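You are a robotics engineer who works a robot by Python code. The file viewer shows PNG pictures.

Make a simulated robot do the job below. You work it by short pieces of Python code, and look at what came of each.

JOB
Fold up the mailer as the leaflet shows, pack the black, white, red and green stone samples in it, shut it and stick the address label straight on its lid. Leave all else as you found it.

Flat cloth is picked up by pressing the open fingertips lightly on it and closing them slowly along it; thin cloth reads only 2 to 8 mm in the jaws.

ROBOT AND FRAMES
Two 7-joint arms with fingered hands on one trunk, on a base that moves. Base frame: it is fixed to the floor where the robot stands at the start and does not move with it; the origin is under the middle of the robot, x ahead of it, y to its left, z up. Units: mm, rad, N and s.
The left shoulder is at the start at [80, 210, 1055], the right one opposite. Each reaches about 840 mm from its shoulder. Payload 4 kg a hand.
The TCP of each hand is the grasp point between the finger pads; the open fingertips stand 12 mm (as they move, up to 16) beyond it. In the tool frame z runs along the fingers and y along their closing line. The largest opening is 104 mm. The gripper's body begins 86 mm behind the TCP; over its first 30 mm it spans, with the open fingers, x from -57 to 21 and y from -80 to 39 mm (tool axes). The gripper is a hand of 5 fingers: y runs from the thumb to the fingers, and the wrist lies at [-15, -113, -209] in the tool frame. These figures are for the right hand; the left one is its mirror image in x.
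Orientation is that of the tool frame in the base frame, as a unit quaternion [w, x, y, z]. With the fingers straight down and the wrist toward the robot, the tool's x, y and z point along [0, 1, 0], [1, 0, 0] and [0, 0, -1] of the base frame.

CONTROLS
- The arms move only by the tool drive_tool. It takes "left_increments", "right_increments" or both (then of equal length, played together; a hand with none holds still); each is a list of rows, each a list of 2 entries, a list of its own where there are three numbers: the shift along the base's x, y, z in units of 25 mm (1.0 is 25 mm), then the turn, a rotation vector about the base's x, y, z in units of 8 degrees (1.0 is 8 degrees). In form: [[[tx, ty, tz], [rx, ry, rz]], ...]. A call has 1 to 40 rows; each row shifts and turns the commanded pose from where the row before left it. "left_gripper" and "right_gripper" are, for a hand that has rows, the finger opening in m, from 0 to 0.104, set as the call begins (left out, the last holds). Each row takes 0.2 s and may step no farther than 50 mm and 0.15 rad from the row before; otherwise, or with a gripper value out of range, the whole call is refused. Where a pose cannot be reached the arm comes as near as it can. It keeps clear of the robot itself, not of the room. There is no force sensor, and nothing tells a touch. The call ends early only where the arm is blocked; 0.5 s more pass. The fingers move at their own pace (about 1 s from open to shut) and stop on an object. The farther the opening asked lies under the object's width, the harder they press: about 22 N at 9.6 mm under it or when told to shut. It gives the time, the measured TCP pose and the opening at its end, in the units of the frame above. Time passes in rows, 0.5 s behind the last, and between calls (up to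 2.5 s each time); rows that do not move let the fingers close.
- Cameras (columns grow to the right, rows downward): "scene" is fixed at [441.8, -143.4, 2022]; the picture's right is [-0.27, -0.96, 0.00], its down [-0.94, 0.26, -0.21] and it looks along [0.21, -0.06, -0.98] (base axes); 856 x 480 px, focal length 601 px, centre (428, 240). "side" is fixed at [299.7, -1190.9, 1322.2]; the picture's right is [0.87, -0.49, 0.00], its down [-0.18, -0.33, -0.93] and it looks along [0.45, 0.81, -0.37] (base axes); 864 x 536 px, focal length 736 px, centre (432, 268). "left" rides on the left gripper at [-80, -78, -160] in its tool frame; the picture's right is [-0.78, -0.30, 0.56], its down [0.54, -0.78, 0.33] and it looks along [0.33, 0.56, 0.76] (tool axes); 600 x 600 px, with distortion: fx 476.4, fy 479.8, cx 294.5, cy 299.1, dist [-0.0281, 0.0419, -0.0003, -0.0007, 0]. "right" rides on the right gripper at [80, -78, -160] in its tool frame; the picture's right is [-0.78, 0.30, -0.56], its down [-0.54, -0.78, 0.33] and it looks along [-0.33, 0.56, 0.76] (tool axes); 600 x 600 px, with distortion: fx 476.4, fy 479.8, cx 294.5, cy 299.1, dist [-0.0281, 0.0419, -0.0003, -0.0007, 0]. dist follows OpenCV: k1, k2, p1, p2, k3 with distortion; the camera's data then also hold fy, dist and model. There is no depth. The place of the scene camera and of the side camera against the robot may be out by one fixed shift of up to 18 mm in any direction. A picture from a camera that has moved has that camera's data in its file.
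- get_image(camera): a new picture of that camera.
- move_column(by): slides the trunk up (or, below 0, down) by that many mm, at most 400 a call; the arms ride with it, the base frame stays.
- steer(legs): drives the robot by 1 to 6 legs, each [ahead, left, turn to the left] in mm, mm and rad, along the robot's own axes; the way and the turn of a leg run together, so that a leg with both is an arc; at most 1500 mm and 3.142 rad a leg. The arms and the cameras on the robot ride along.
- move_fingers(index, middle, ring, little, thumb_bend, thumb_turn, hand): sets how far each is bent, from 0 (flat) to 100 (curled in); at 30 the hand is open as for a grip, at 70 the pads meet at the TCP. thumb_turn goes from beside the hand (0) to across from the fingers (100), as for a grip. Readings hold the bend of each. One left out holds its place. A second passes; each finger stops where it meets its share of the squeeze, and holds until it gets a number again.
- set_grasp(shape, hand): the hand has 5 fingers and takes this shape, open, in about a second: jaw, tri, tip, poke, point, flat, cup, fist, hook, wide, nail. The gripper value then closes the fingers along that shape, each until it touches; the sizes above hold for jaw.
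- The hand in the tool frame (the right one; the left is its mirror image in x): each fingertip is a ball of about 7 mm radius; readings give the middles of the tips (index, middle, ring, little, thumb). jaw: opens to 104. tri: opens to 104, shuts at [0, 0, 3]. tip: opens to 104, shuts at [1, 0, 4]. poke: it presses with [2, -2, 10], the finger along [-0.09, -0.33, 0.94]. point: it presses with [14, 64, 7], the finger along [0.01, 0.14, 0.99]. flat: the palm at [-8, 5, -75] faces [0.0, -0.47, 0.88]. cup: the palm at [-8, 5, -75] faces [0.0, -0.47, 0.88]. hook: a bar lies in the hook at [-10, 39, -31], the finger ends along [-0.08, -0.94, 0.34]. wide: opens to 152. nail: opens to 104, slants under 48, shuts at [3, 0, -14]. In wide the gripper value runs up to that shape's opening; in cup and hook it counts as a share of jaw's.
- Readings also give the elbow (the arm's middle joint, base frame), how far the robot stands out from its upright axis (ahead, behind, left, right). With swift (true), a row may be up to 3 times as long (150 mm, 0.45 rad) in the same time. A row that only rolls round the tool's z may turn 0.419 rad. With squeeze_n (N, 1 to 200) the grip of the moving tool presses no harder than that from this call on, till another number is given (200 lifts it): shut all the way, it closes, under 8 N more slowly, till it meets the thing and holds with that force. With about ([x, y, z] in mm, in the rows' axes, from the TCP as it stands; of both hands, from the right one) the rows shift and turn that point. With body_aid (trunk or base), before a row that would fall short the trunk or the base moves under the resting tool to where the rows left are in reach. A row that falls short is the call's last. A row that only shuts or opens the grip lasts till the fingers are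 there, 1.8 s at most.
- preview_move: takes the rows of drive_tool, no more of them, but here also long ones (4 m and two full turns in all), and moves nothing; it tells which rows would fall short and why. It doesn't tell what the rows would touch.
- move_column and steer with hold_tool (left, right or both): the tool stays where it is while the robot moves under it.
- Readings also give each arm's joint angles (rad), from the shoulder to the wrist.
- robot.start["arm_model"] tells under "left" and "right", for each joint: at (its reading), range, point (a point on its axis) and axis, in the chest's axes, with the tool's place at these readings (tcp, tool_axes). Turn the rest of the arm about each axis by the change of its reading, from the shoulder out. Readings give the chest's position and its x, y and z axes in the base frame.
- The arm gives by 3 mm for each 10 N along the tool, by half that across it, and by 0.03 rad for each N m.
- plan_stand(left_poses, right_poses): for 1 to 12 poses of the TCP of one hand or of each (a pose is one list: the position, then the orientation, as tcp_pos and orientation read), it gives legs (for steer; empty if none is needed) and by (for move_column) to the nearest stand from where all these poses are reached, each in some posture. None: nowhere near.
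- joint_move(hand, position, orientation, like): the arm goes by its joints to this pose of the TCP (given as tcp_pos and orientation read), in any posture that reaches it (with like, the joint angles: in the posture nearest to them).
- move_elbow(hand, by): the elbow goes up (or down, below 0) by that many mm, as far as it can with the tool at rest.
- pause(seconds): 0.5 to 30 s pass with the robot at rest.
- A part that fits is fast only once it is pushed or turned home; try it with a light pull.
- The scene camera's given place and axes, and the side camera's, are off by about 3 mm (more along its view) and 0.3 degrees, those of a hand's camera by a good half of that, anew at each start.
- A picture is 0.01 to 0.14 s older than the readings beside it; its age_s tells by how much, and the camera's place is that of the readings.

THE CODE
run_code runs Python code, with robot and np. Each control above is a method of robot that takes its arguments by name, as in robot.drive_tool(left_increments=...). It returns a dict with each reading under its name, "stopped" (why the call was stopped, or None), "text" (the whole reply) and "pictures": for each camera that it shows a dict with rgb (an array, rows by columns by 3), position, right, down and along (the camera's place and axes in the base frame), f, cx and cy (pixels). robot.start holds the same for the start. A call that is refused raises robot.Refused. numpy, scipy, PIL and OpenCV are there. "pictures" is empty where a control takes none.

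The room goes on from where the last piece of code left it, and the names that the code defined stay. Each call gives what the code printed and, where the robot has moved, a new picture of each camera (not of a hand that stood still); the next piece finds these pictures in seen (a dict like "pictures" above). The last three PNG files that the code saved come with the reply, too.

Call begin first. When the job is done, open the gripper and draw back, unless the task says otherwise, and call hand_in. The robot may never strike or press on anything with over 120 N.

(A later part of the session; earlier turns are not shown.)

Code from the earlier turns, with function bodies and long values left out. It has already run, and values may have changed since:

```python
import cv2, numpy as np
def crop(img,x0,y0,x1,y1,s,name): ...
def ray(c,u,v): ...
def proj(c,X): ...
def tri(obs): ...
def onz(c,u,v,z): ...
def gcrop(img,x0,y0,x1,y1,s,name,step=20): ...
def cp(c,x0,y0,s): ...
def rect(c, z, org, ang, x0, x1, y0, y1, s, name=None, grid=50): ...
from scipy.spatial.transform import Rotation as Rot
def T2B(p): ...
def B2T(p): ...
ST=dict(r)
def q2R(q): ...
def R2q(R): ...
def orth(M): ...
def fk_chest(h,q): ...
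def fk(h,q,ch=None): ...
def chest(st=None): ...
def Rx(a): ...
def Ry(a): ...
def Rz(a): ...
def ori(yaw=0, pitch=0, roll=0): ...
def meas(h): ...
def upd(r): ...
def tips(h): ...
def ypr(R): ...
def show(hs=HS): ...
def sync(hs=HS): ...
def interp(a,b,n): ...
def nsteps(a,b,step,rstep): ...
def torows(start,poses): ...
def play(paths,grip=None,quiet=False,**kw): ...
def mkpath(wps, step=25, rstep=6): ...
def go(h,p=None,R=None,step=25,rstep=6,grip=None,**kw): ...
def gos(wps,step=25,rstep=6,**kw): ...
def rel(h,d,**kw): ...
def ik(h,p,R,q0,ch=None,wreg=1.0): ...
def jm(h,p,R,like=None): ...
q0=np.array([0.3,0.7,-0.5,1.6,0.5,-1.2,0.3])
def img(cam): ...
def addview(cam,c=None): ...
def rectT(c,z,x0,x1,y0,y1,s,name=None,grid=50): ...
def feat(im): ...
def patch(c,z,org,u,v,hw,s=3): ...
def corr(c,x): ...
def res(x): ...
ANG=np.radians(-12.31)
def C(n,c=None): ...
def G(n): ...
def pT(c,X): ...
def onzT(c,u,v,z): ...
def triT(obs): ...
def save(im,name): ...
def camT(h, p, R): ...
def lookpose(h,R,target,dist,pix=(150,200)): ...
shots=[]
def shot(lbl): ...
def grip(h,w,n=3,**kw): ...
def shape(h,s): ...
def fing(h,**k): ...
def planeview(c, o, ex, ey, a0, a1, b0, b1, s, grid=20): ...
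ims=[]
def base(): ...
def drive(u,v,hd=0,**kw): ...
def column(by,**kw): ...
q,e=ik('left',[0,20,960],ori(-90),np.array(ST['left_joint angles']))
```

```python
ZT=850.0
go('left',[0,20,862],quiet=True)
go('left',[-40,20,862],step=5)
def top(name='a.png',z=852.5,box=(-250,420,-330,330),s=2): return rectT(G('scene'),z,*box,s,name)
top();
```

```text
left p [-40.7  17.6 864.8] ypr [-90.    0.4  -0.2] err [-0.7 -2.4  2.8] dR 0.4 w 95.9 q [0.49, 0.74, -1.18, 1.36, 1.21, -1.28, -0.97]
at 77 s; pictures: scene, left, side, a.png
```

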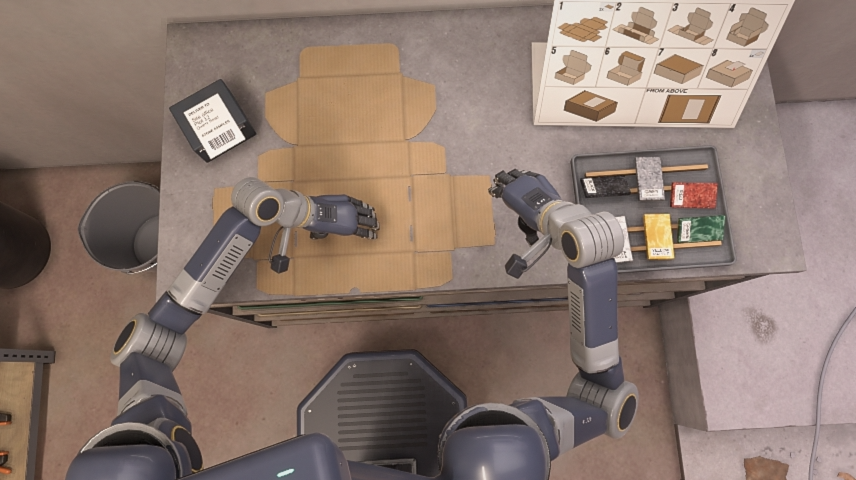

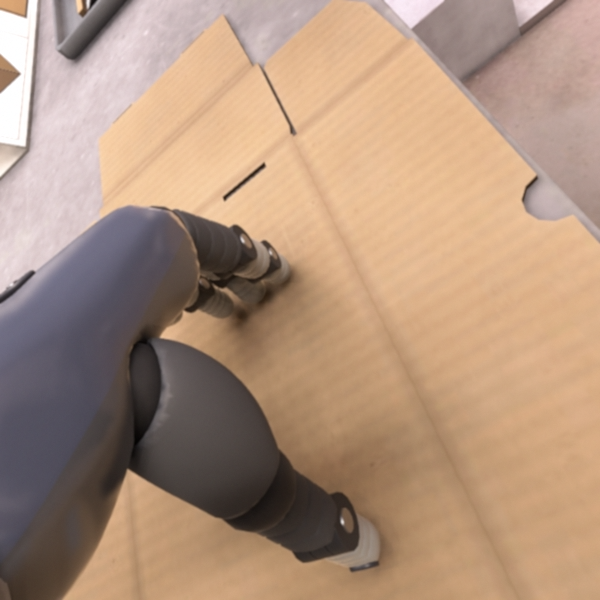

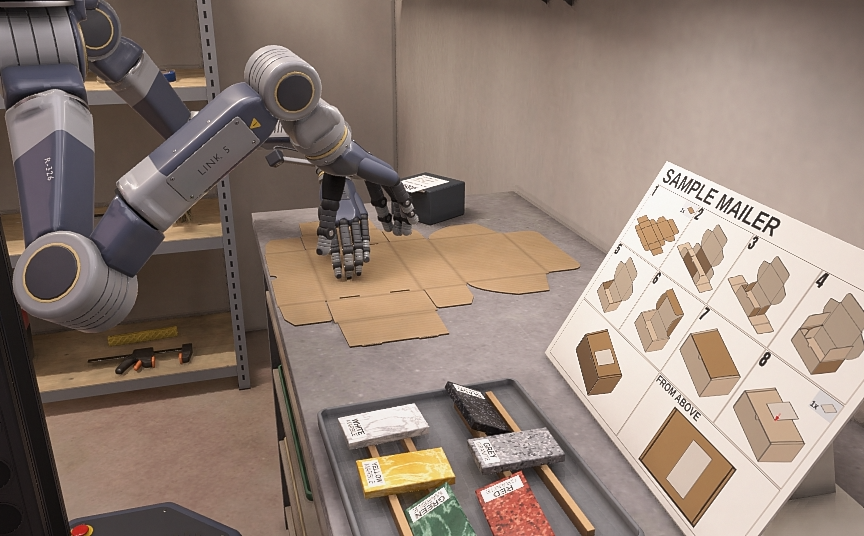

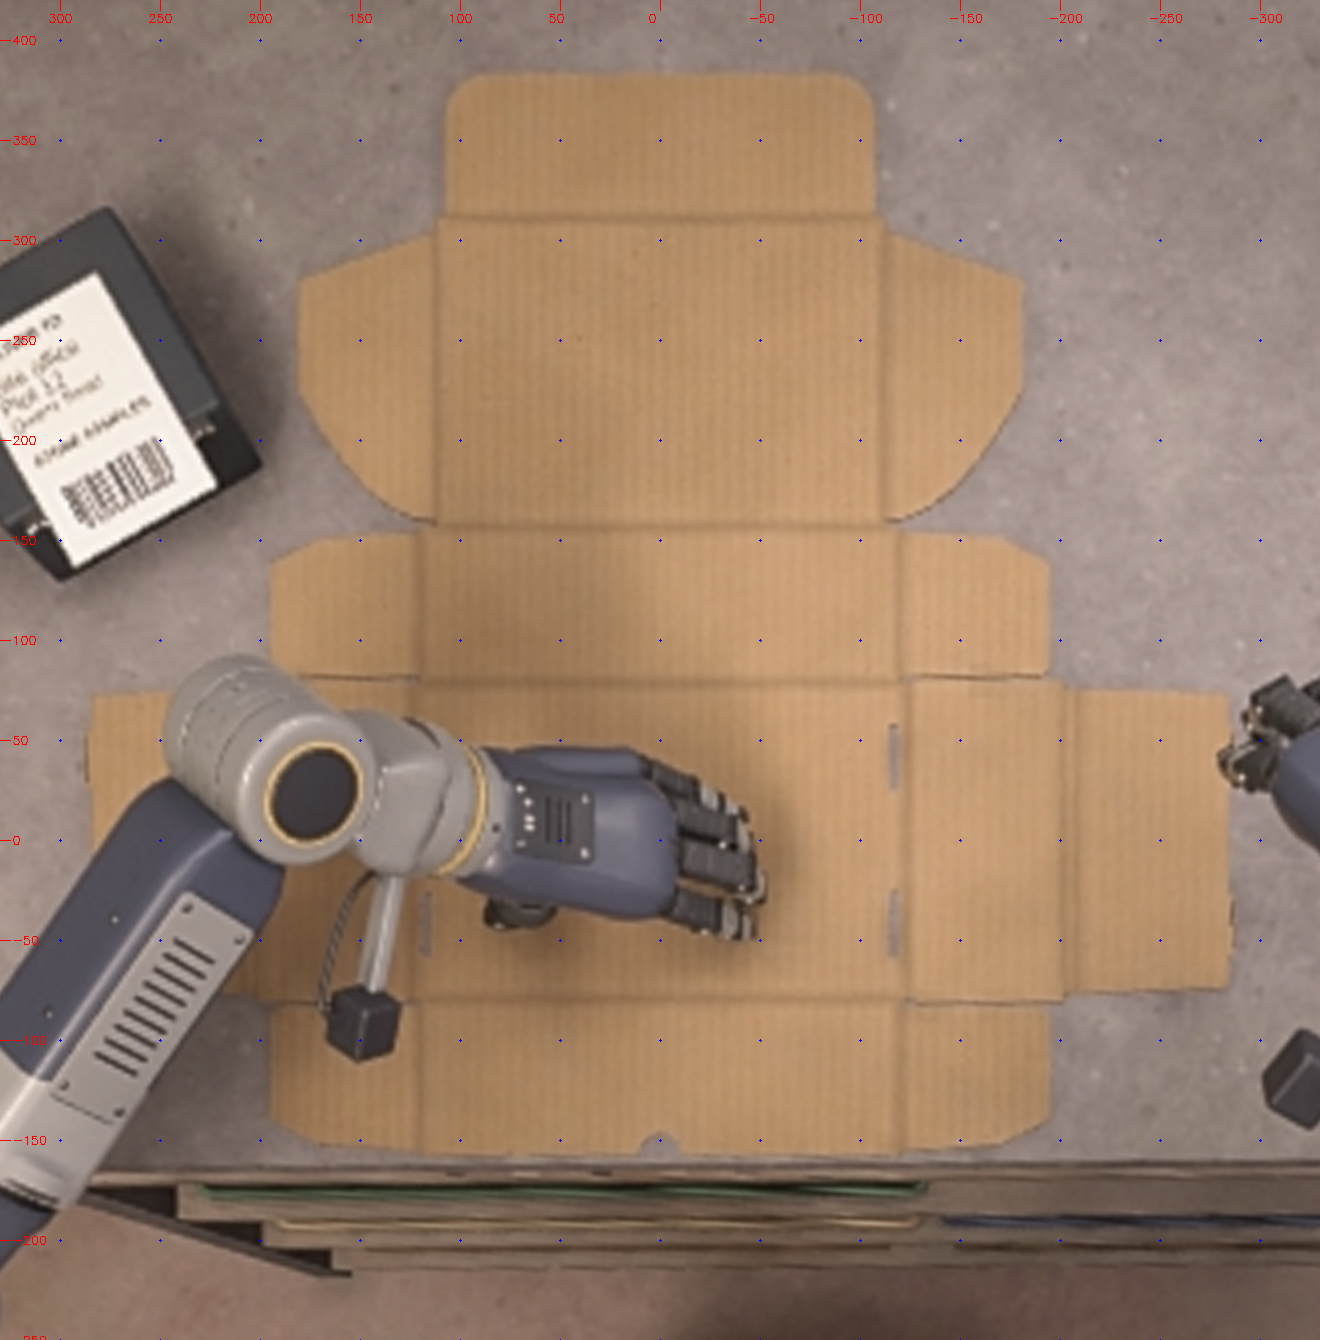

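```python
go('left',[-40,20,880],quiet=True);go('left',[20,50,880],quiet=True);go('left',[20,50,862.5],step=6)
shape('right','nail');grip('right',44)
print(ST['right_fingertips'],ST['right_bend'])
c=G('right');crop(c['rgb'],220,280,420,500,5,'a.png')
lbl,c,(p,R),ft,bd=shots[0]
im=planeview(c,p-0*R[:,0],R[:,1],R[:,2],-65,65,-50,10,10,10);save(np.clip(im*1.5,0,255).astype(np.uint8),'b.png')
lbl,c,(p,R),ft,bd=shots[1]
im=planeview(c,p-0*R[:,0],R[:,1],R[:,2],-75,75,-30,20,10,10);save(np.clip(im*1.5,0,255).astype(np.uint8),'c.png')
```

```text
left p [ 20.8  48.2 863.9] ypr [-90.1   0.2  -0.1] err [ 0.8 -1.8  1.4] dR 0.3 w 95.4 q [0.4, 0.87, -1.09, 1.09, 1.33, -1.3, -1.16]
[[0.8, 28.8, -13.9], [-8.4, -2.6, -47.3], [-24.9, -7.1, -55.1], [-36.1, -8.1, -62.4], [1.0, -29.8, -14.9]] [63.0, 93.0, 95.0, 96.0, 40.0, 100.0]
at 85 s; pictures: scene, right, left, side, a.png, b.png, c.png
```

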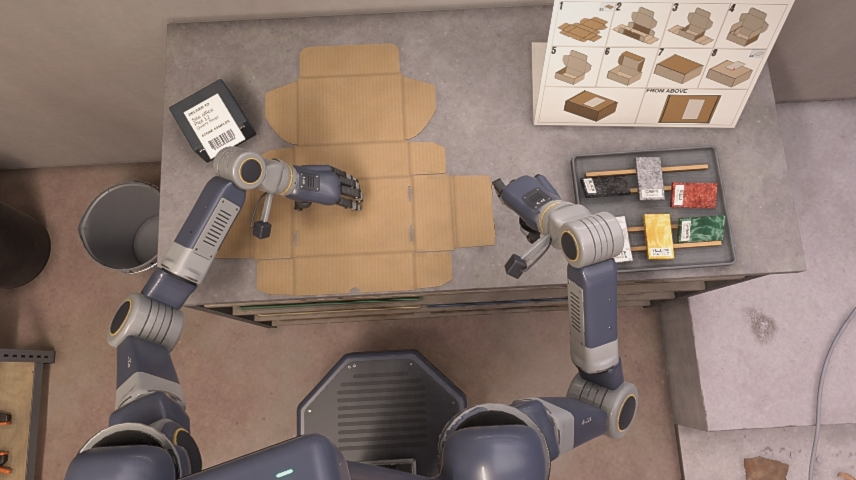

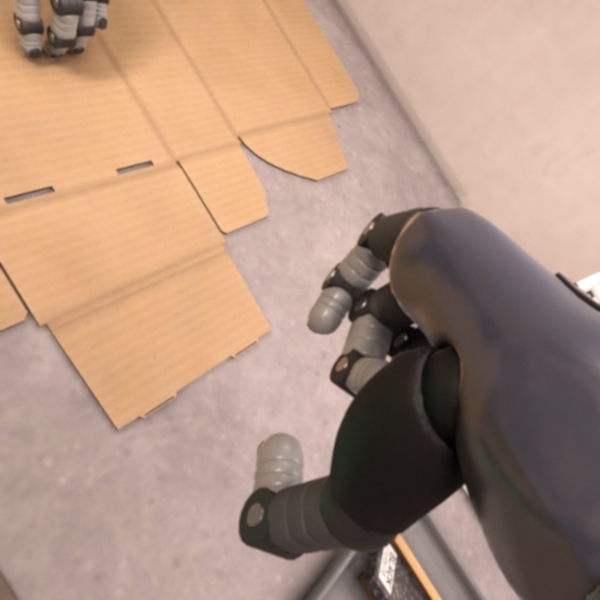

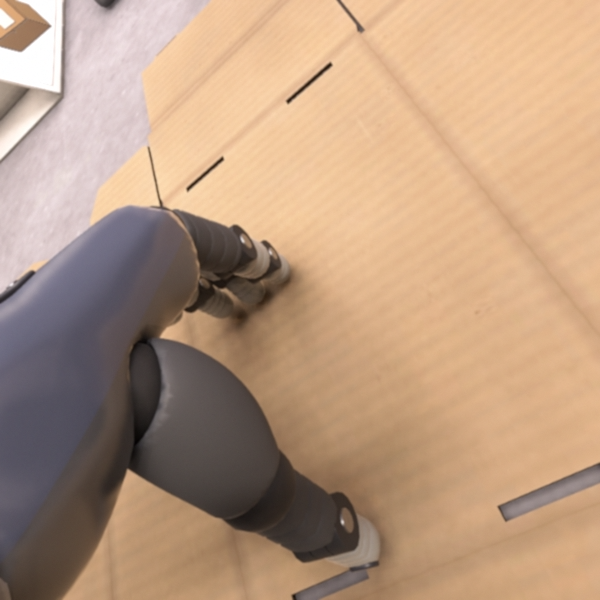

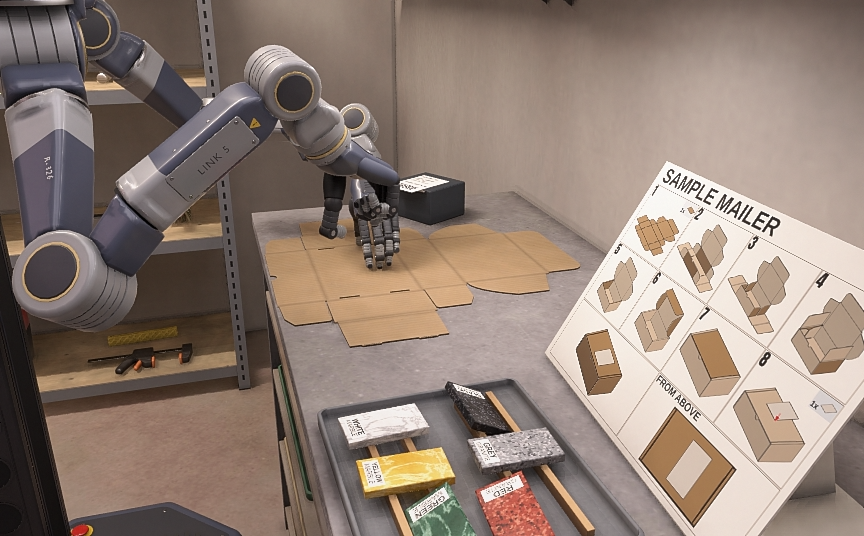

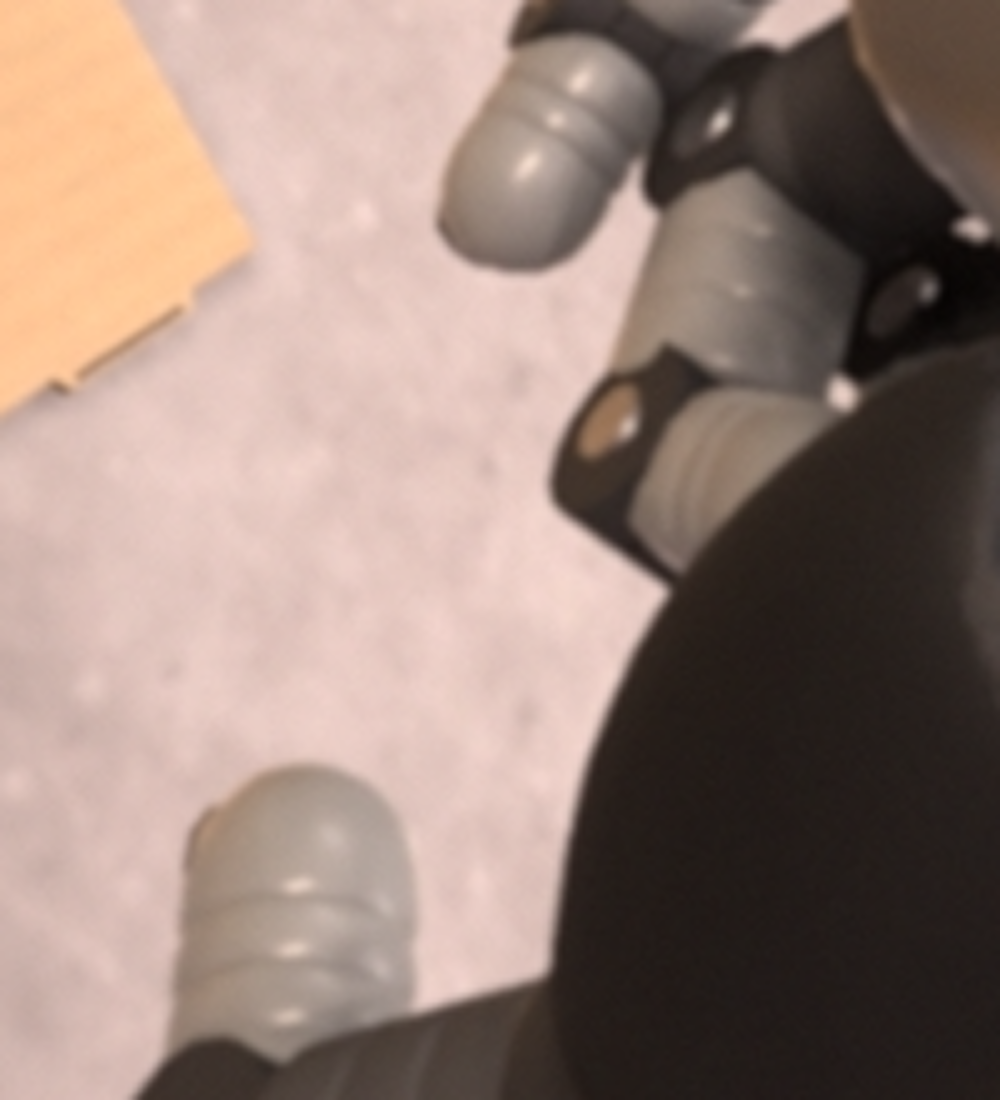

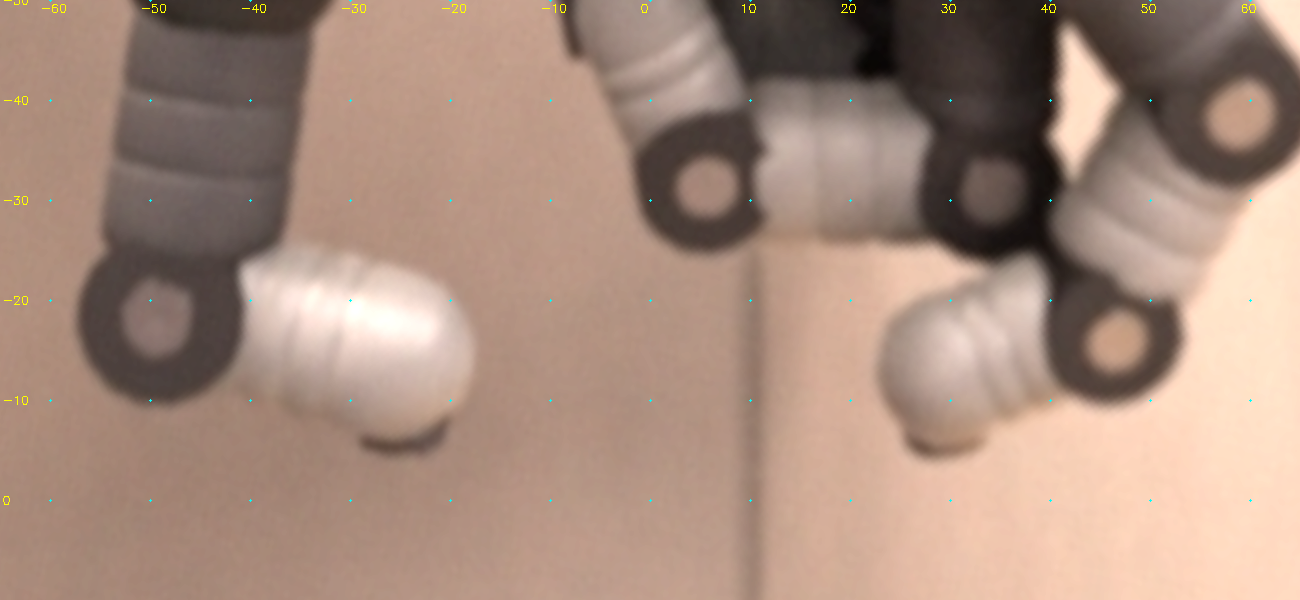

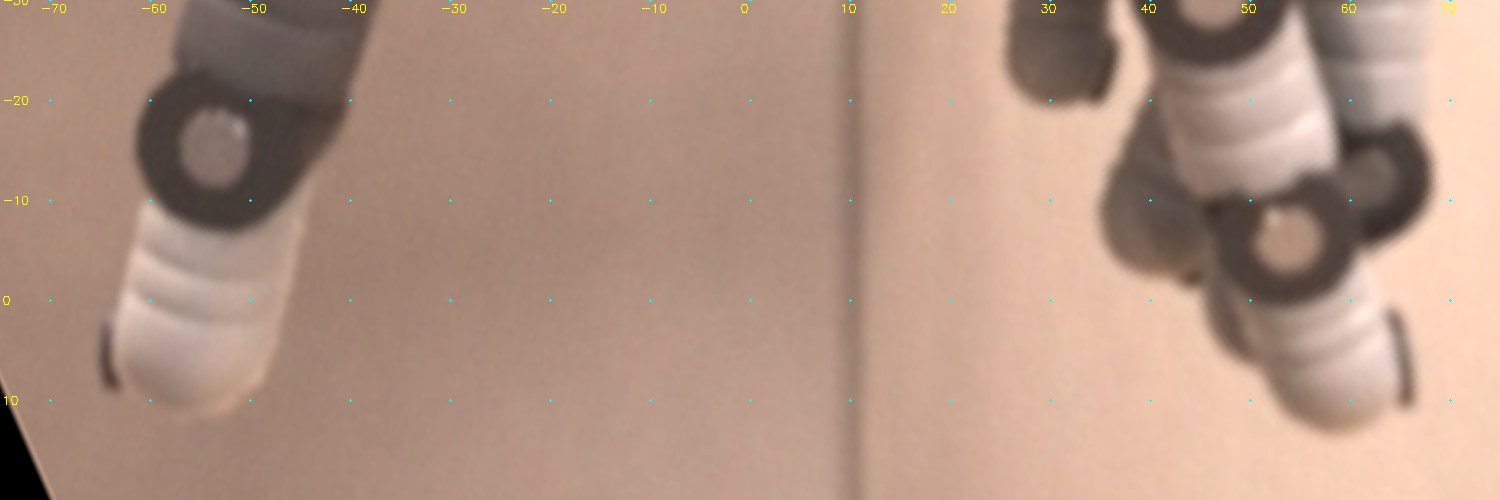

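```python
fing('right',index=100);print(ST['right_fingertips'],ST['right_bend'])
go('left',[20,50,861.5],quiet=True)
go('right',[-140,-70,920],ori(0))
go('right',[-139,-70,852],step=10)
for z in np.arange(849,839,-1.0):
    go('right',[-139,-70,z],quiet=True);p,R=meas('right');print(z,p,ypr(R),tips('right')[4],ST['right_fingertips'][4])
    if tips('right')[4][2]-(z+14.9)>1.8: break
c=G('right');crop(c['rgb'],170,330,390,580,4,'a.png')
```

```text
[[6.1, 4.3, -25.9], [-8.4, -2.6, -47.3], [-24.9, -7.1, -55.1], [-36.1, -8.1, -62.4], [1.0, -29.8, -14.9]] [80.0, 93.0, 95.0, 96.0, 40.0, 100.0]
right p [-138.4  -70.1  919.1] ypr [-0.   0.1 -0.1] err [ 1.6 -0.1 -0.9] dR 0.1 w 34.6 q [1.29, 0.17, -2.01, 2.18, -0.28, -1.62, 0.69]
right p [-137.6  -68.2  852.1] ypr [0.1 0.1 0.1] err [1.4 1.8 0.1] dR 0.1 w 34.6 q [1.35, 0.36, -2.23, 2.03, -0.24, -1.41, 0.96]
849.0 [-138.2  -68.5  849.1] [ 0.1  0.1 -0.1] [-168.   -67.5  864. ] [1.0, -29.8, -14.9]
848.0 [-137.8  -70.   847.7] [0.1 0.1 0.1] [-167.6  -69.   862.6] [1.0, -29.8, -14.9]
847.0 [-136.5  -70.3  847.4] [ 0.1  0.1 -0.1] [-166.3  -69.3  862.3] [1.0, -29.8, -14.9]
846.0 [-138.   -69.1  845.8] [ 0.1  0.1 -0.1] [-167.8  -68.1  860.7] [1.0, -29.8, -14.9]
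845.0 [-138.9  -68.7  845. ] [ 0.1  0.1 -0.1] [-168.7  -67.7  859.9] [1.0, -29.8, -14.9]
844.0 [-139.1  -68.6  844.7] [0.1 0.1 0.1] [-168.9  -67.7  859.6] [1.0, -29.8, -14.9]
843.0 [-138.7  -68.5  843. ] [ 0.1  0.1 -0.1] [-168.5  -67.6  857.9] [1.0, -29.8, -14.9]
842.0 [-138.3  -68.9  841.3] [0.1 0.1 0.1] [-168.1  -67.9  856.2] [1.0, -29.8, -14.9]
841.0 [-136.7  -68.   840. ] [ 0.1  0.1 -0.1] [-166.5  -67.   854.9] [1.0, -29.8, -14.9]
840.0 [-136.8  -68.   839.9] [ 0.1  0.1 -0.1] [-166.6  -67.   854.8] [1.0, -29.8, -14.9]
at 101 s; pictures: scene, right, side, a.png
```

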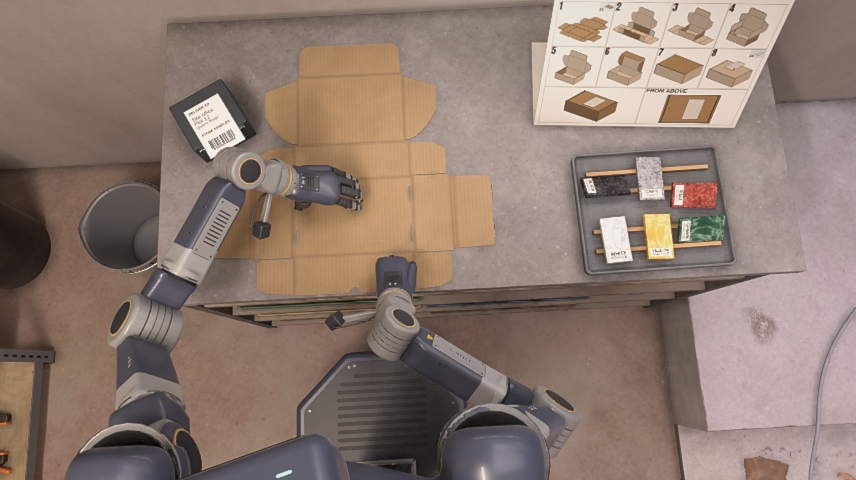

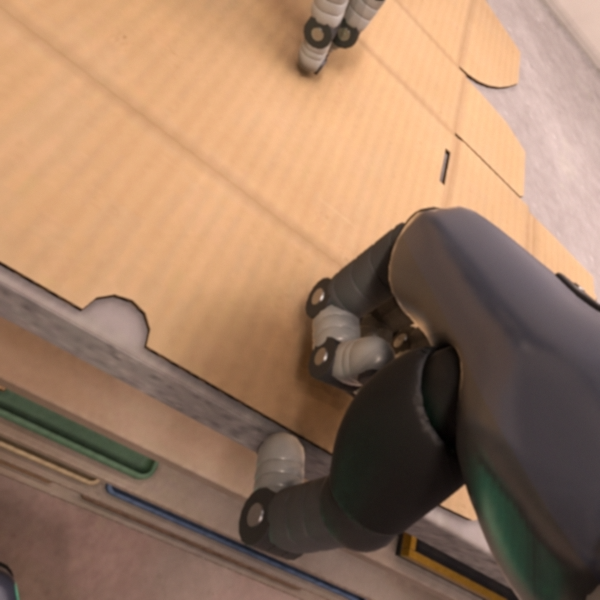

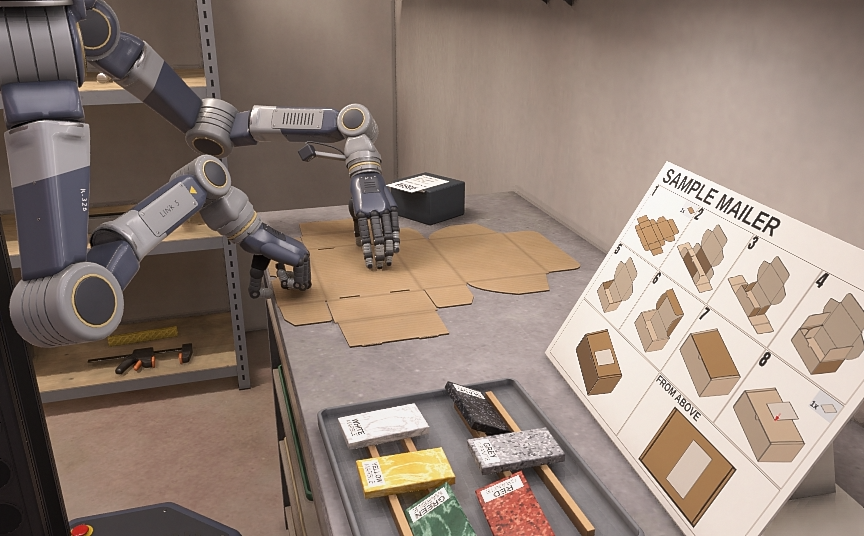

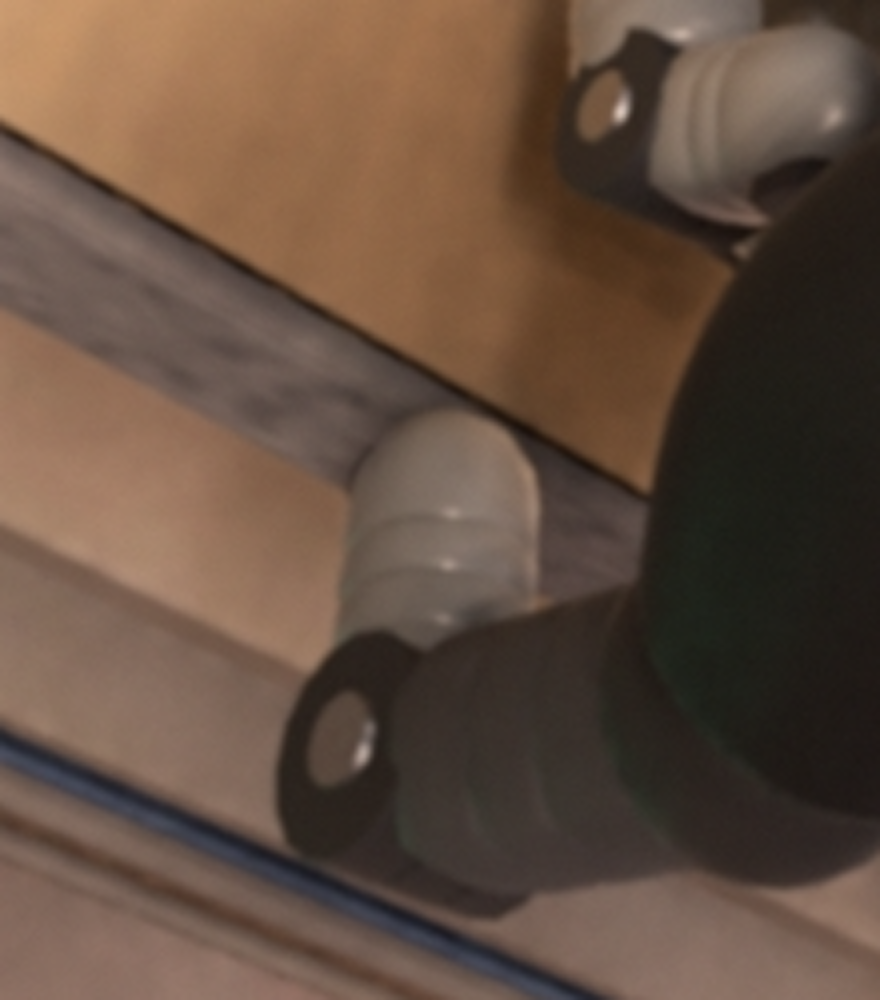

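```python
rectT(c,850,-190,-120,-90,30,10,'a.png',10)
go('right',[-142,-70,930],step=15)
go('right',[-40,-250,930],ori(70))
go('right',[0,-270,900],ori(90))
```

```text
right p [-141.3  -69.   930.4] ypr [ 0.1  0.1 -0.1] err [0.7 1.  0.4] dR 0.1 w 34.6 q [1.27, 0.11, -1.96, 2.2, -0.32, -1.65, 0.62]
right p [ -38.  -251.2  930.4] ypr [70.  -0.1 -0.1] err [ 2.  -1.2  0.4] dR 0.2 w 34.6 q [1.16, 0.88, -1.23, 1.54, 1.39, -1.47, -1.02]
right p [   3.3 -270.   900.6] ypr [90.2  0.4 -0.1] err [3.3 0.  0.6] dR 0.4 w 34.6 q [0.92, 1.0, -1.17, 1.1, 1.54, -1.57, -1.51]
at 109 s; pictures: scene, right, side, a.png
```

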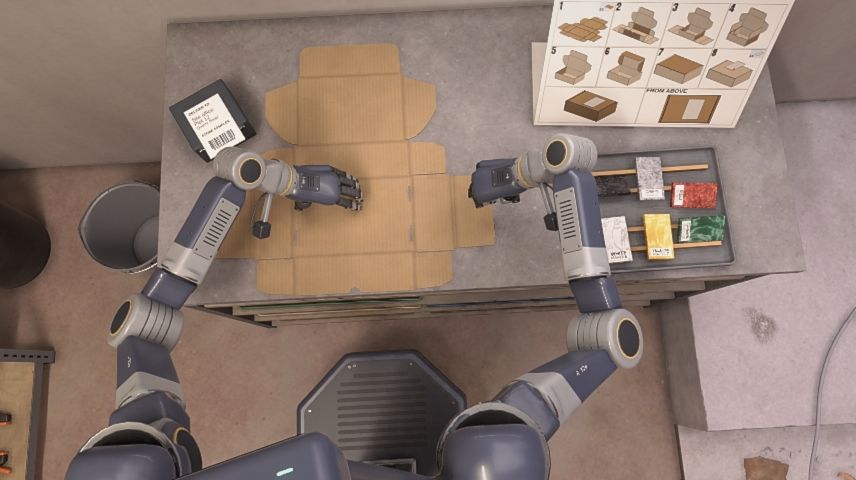

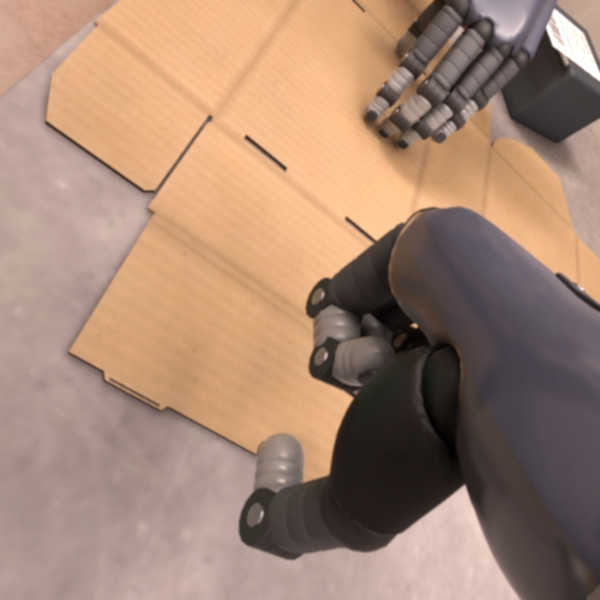

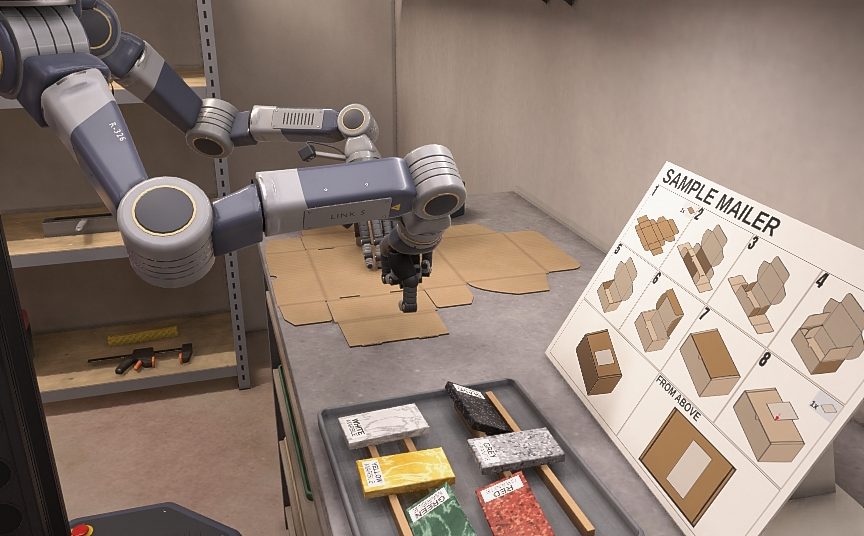

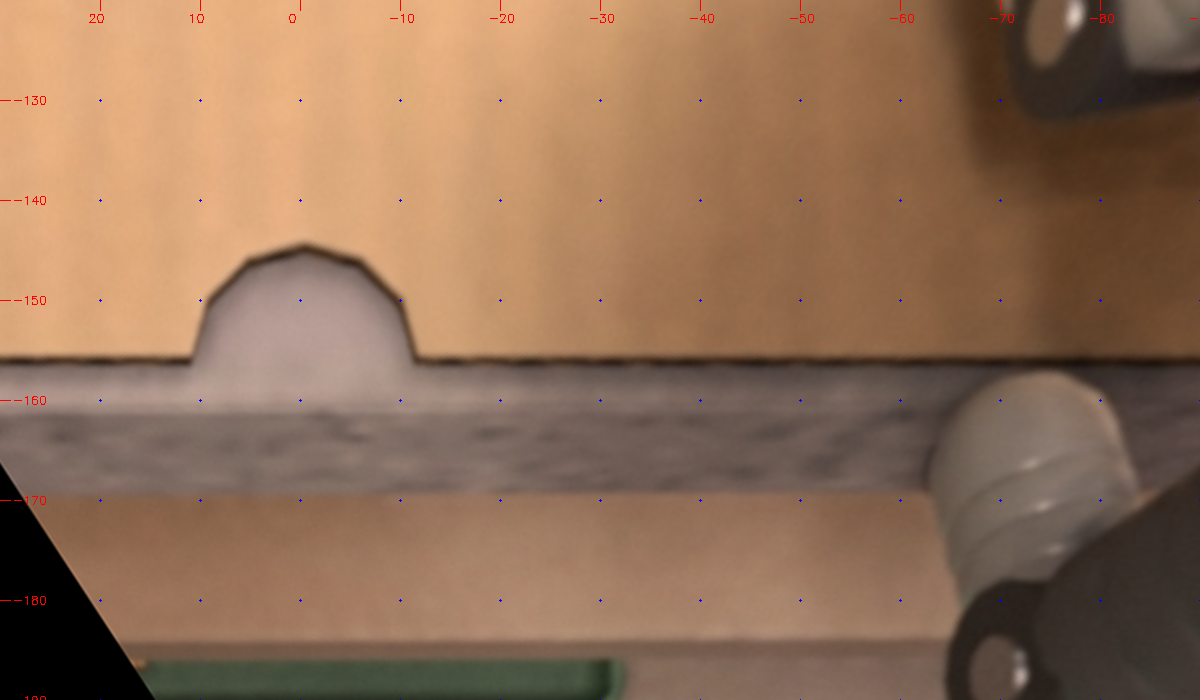

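```python
fing('right',index=100);print(ST['right_fingertips'],ST['right_bend'])
go('right',[-2,-268,853],step=10)
for z in np.arange(848,838,-1.0):
    go('right',[-2,-268,z],quiet=True);p,R=meas('right');print(z,p,ypr(R),tips('right')[4],ST['right_fingertips'][4])
    if tips('right')[4][2]-(z+14.9)>1.8: break
c=G('right');crop(c['rgb'],170,330,390,580,4,'a.png')
```

```text
[[5.1, -6.3, -57.4], [-8.4, -2.6, -47.3], [-24.9, -7.1, -55.1], [-36.1, -8.1, -62.4], [1.0, -29.8, -14.9]] [100.0, 93.0, 95.0, 96.0, 40.0, 100.0]
right p [   0.3 -267.7  853.2] ypr [90.1 -0.1 -0. ] err [2.3 0.3 0.2] dR 0.2 w 34.6 q [0.9, 0.94, -1.21, 1.02, 1.5, -1.5, -1.59]
848.0 [  -0.8 -268.4  846.9] [90.1 -0.1 -0. ] [  -1.7 -298.2  861.9] [1.0, -29.8, -14.9]
847.0 [  -2.  -267.2  846.5] [90.1 -0.1 -0. ] [  -2.9 -296.9  861.5] [1.0, -29.8, -14.9]
846.0 [  -1.7 -267.8  844.9] [90.1 -0.1 -0. ] [  -2.6 -297.6  859.9] [1.0, -29.8, -14.9]
845.0 [   0.7 -268.3  844. ] [90.1 -0.1 -0. ] [  -0.2 -298.1  859. ] [1.0, -29.8, -14.9]
844.0 [   0.6 -268.   843.5] [90.1 -0.1 -0. ] [  -0.3 -297.8  858.5] [1.0, -29.8, -14.9]
843.0 [  -0.9 -267.7  844.1] [90.1 -0.1 -0.1] [  -1.8 -297.5  859.1] [1.0, -29.8, -14.9]
842.0 [  -1.  -267.8  843.9] [90.  -0.2 -0. ] [  -2.  -297.5  858.9] [1.0, -29.8, -14.9]
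at 117 s; pictures: scene, right, side, a.png
```

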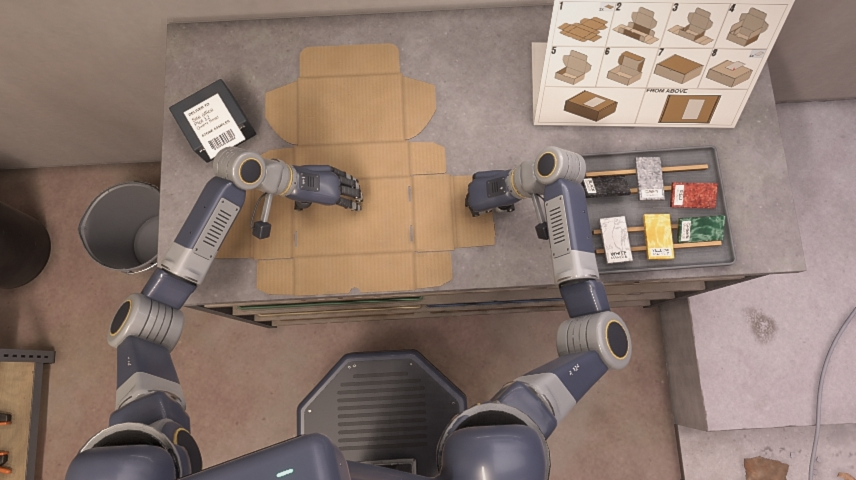

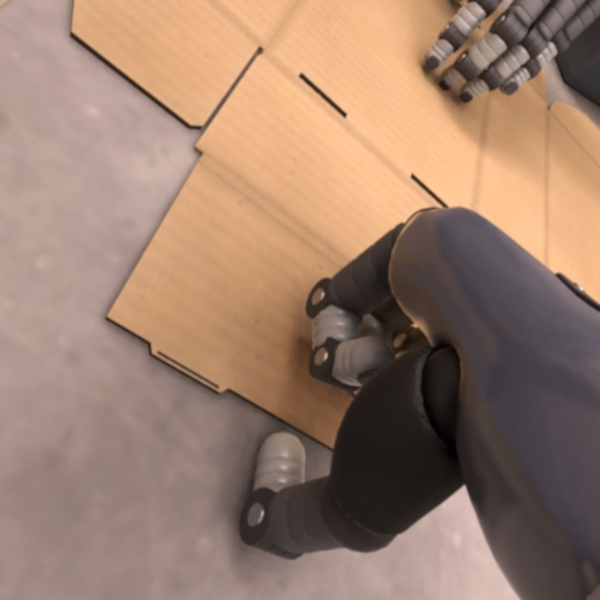

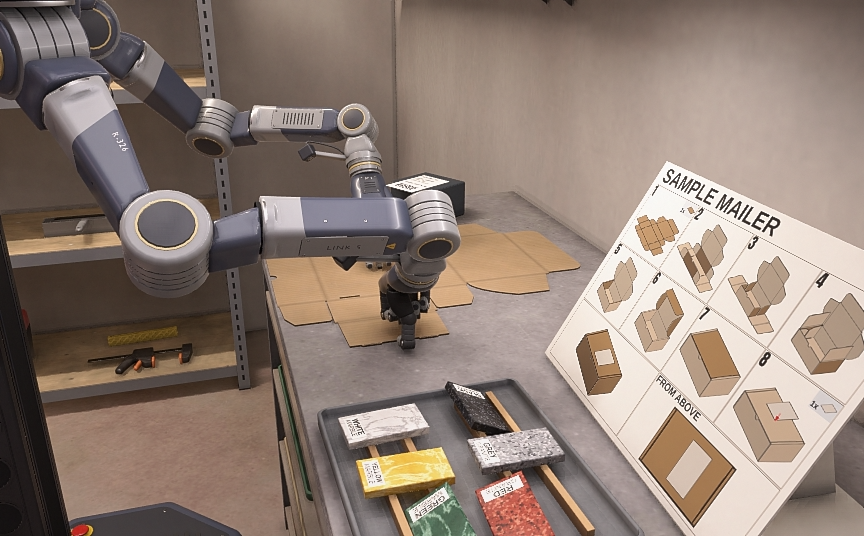

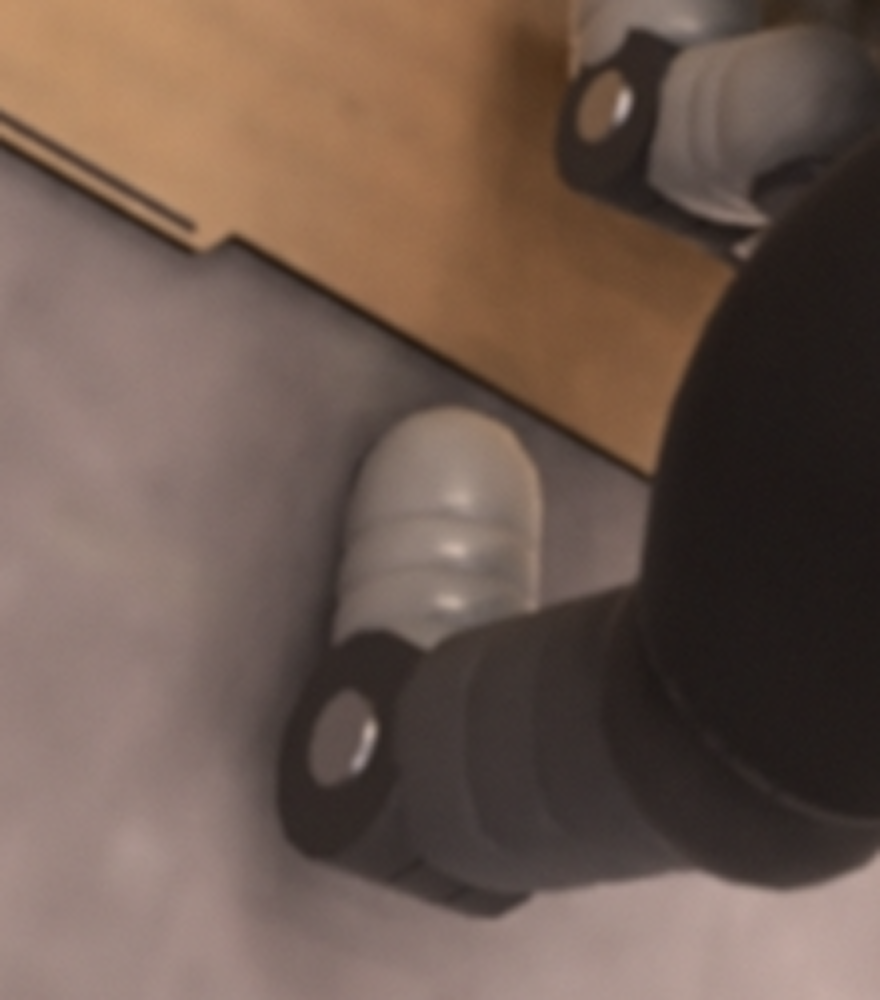

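```python
ims=[]
for v in (-265,-263,-261,-259,-257,-255):
    go('right',[-2,v,843],quiet=True);p,R=meas('right');print(v,p,ypr(R),tips('right')[4],ST['right_fingertips'][4],ST['right_bend'])
    c=G('right');ims.append(cv2.resize(c['rgb'][280:540,80:360],None,fx=2,fy=2,interpolation=cv2.INTER_CUBIC))
save(np.vstack([np.hstack(ims[:3]),np.hstack(ims[3:])]),'a.png')
```

```text
-265 [  -0.3 -265.   842.9] [90.  -0.2 -0. ] [  -1.3 -294.7  857.9] [1.0, -29.8, -14.9] [100.0, 93.0, 95.0, 96.0, 40.0, 100.0]
-263 [  -0.9 -264.   842.7] [90.1 -0.2 -0. ] [  -1.8 -293.7  857.7] [1.0, -29.8, -14.9] [100.0, 93.0, 95.0, 96.0, 40.0, 100.0]
-261 [  -1.5 -261.3  843.7] [90.1 -0.2 -0. ] [  -2.5 -291.1  858.7] [1.0, -29.8, -14.9] [100.0, 93.0, 95.0, 96.0, 40.0, 100.0]
-259 [  -0.2 -259.5  843. ] [90.1 -0.2 -0. ] [  -1.1 -289.3  858. ] [1.0, -29.8, -14.9] [100.0, 93.0, 95.0, 96.0, 40.0, 100.0]
-257 [  -1.  -258.8  843.7] [90.  -0.2 -0. ] [  -1.8 -289.2  858.6] [0.8, -30.5, -14.8] [100.0, 93.0, 95.0, 96.0, 40.0, 100.0]
-255 [  -0.4 -257.2  844.3] [90.  -0.4 -0.2] [  -2.4 -288.2  859.1] [2.0, -31.1, -14.6] [100.0, 93.0, 95.0, 96.0, 39.0, 100.0]
at 124 s; pictures: scene, right, side, a.png
```

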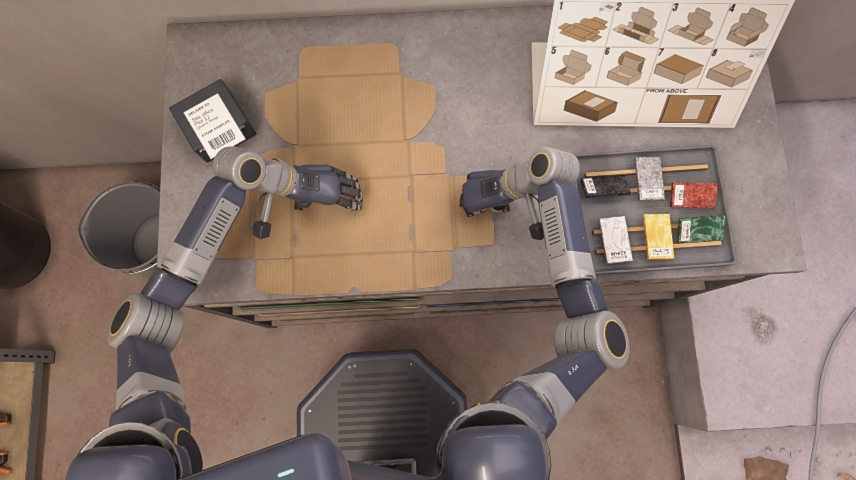

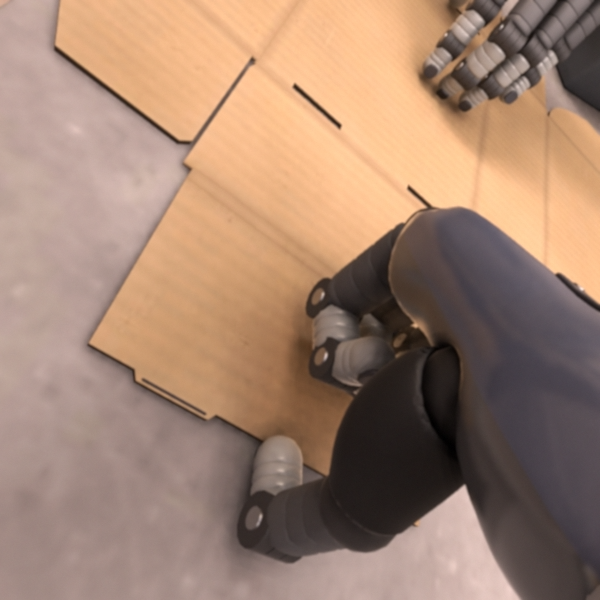

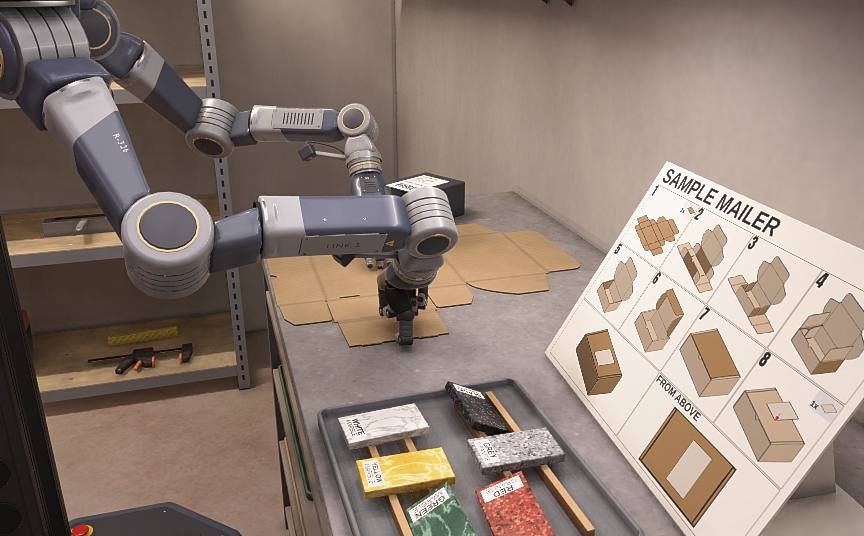

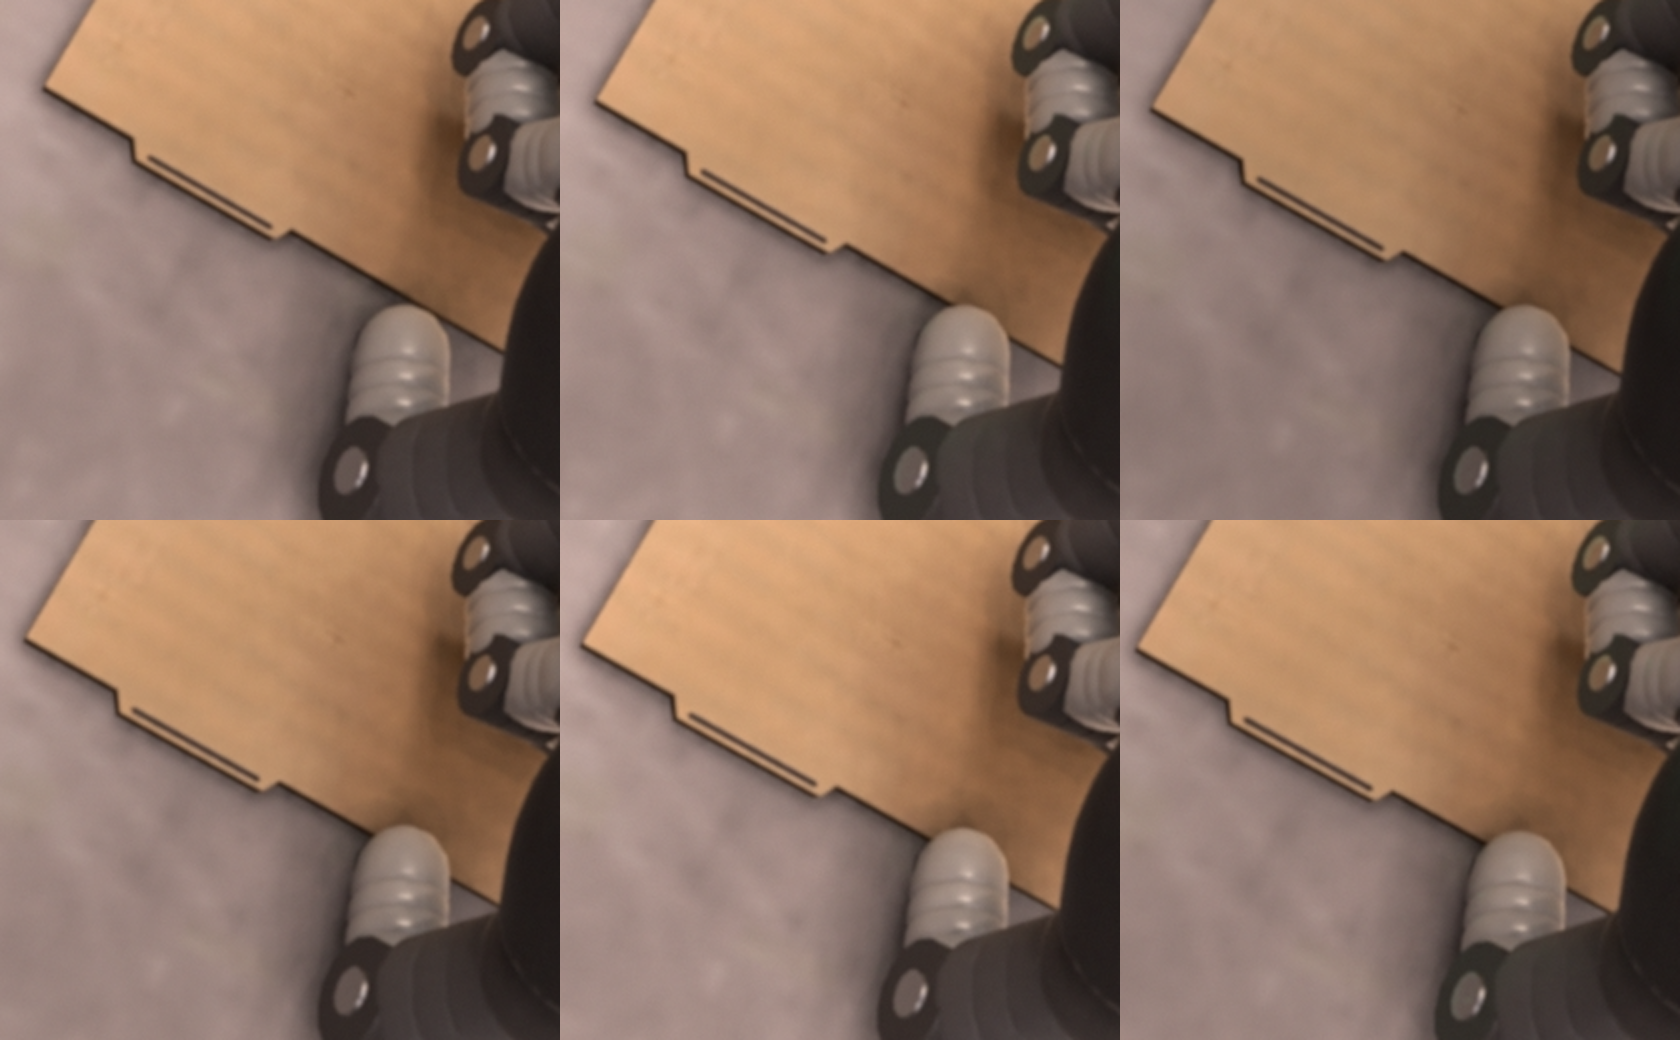

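```python
ims=[]
for z in (846,849,853,858):
    go('right',[-2,-255,z],quiet=True,step=2);p,R=meas('right');print(z,p,ypr(R),tips('right')[4],ST['right_fingertips'][4],ST['right_bend'])
    c=G('right');ims.append(cv2.resize(c['rgb'][280:540,80:360],None,fx=2,fy=2,interpolation=cv2.INTER_CUBIC))
save(np.vstack([np.hstack(ims[:2]),np.hstack(ims[2:])]),'a.png')
```

```text
846 [  -0.9 -255.9  843.8] [90.  -0.3 -0. ] [  -2.9 -286.9  858.6] [2.0, -31.1, -14.6] [100.0, 93.0, 95.0, 96.0, 39.0, 100.0]
849 [   0.  -255.4  847.5] [90.  -0.1  0.1] [  -1.9 -286.4  862.2] [2.0, -31.1, -14.6] [100.0, 93.0, 95.0, 96.0, 39.0, 100.0]
853 [   0.4 -256.5  852.3] [90.  -0.1 -0. ] [  -1.6 -287.6  867. ] [2.0, -31.1, -14.6] [100.0, 93.0, 95.0, 96.0, 39.0, 100.0]
858 [  -0.4 -255.5  857.1] [90.  -0.1 -0. ] [  -2.4 -286.5  871.8] [2.0, -31.1, -14.6] [100.0, 93.0, 95.0, 96.0, 39.0, 100.0]
at 130 s; pictures: scene, right, side, a.png
```

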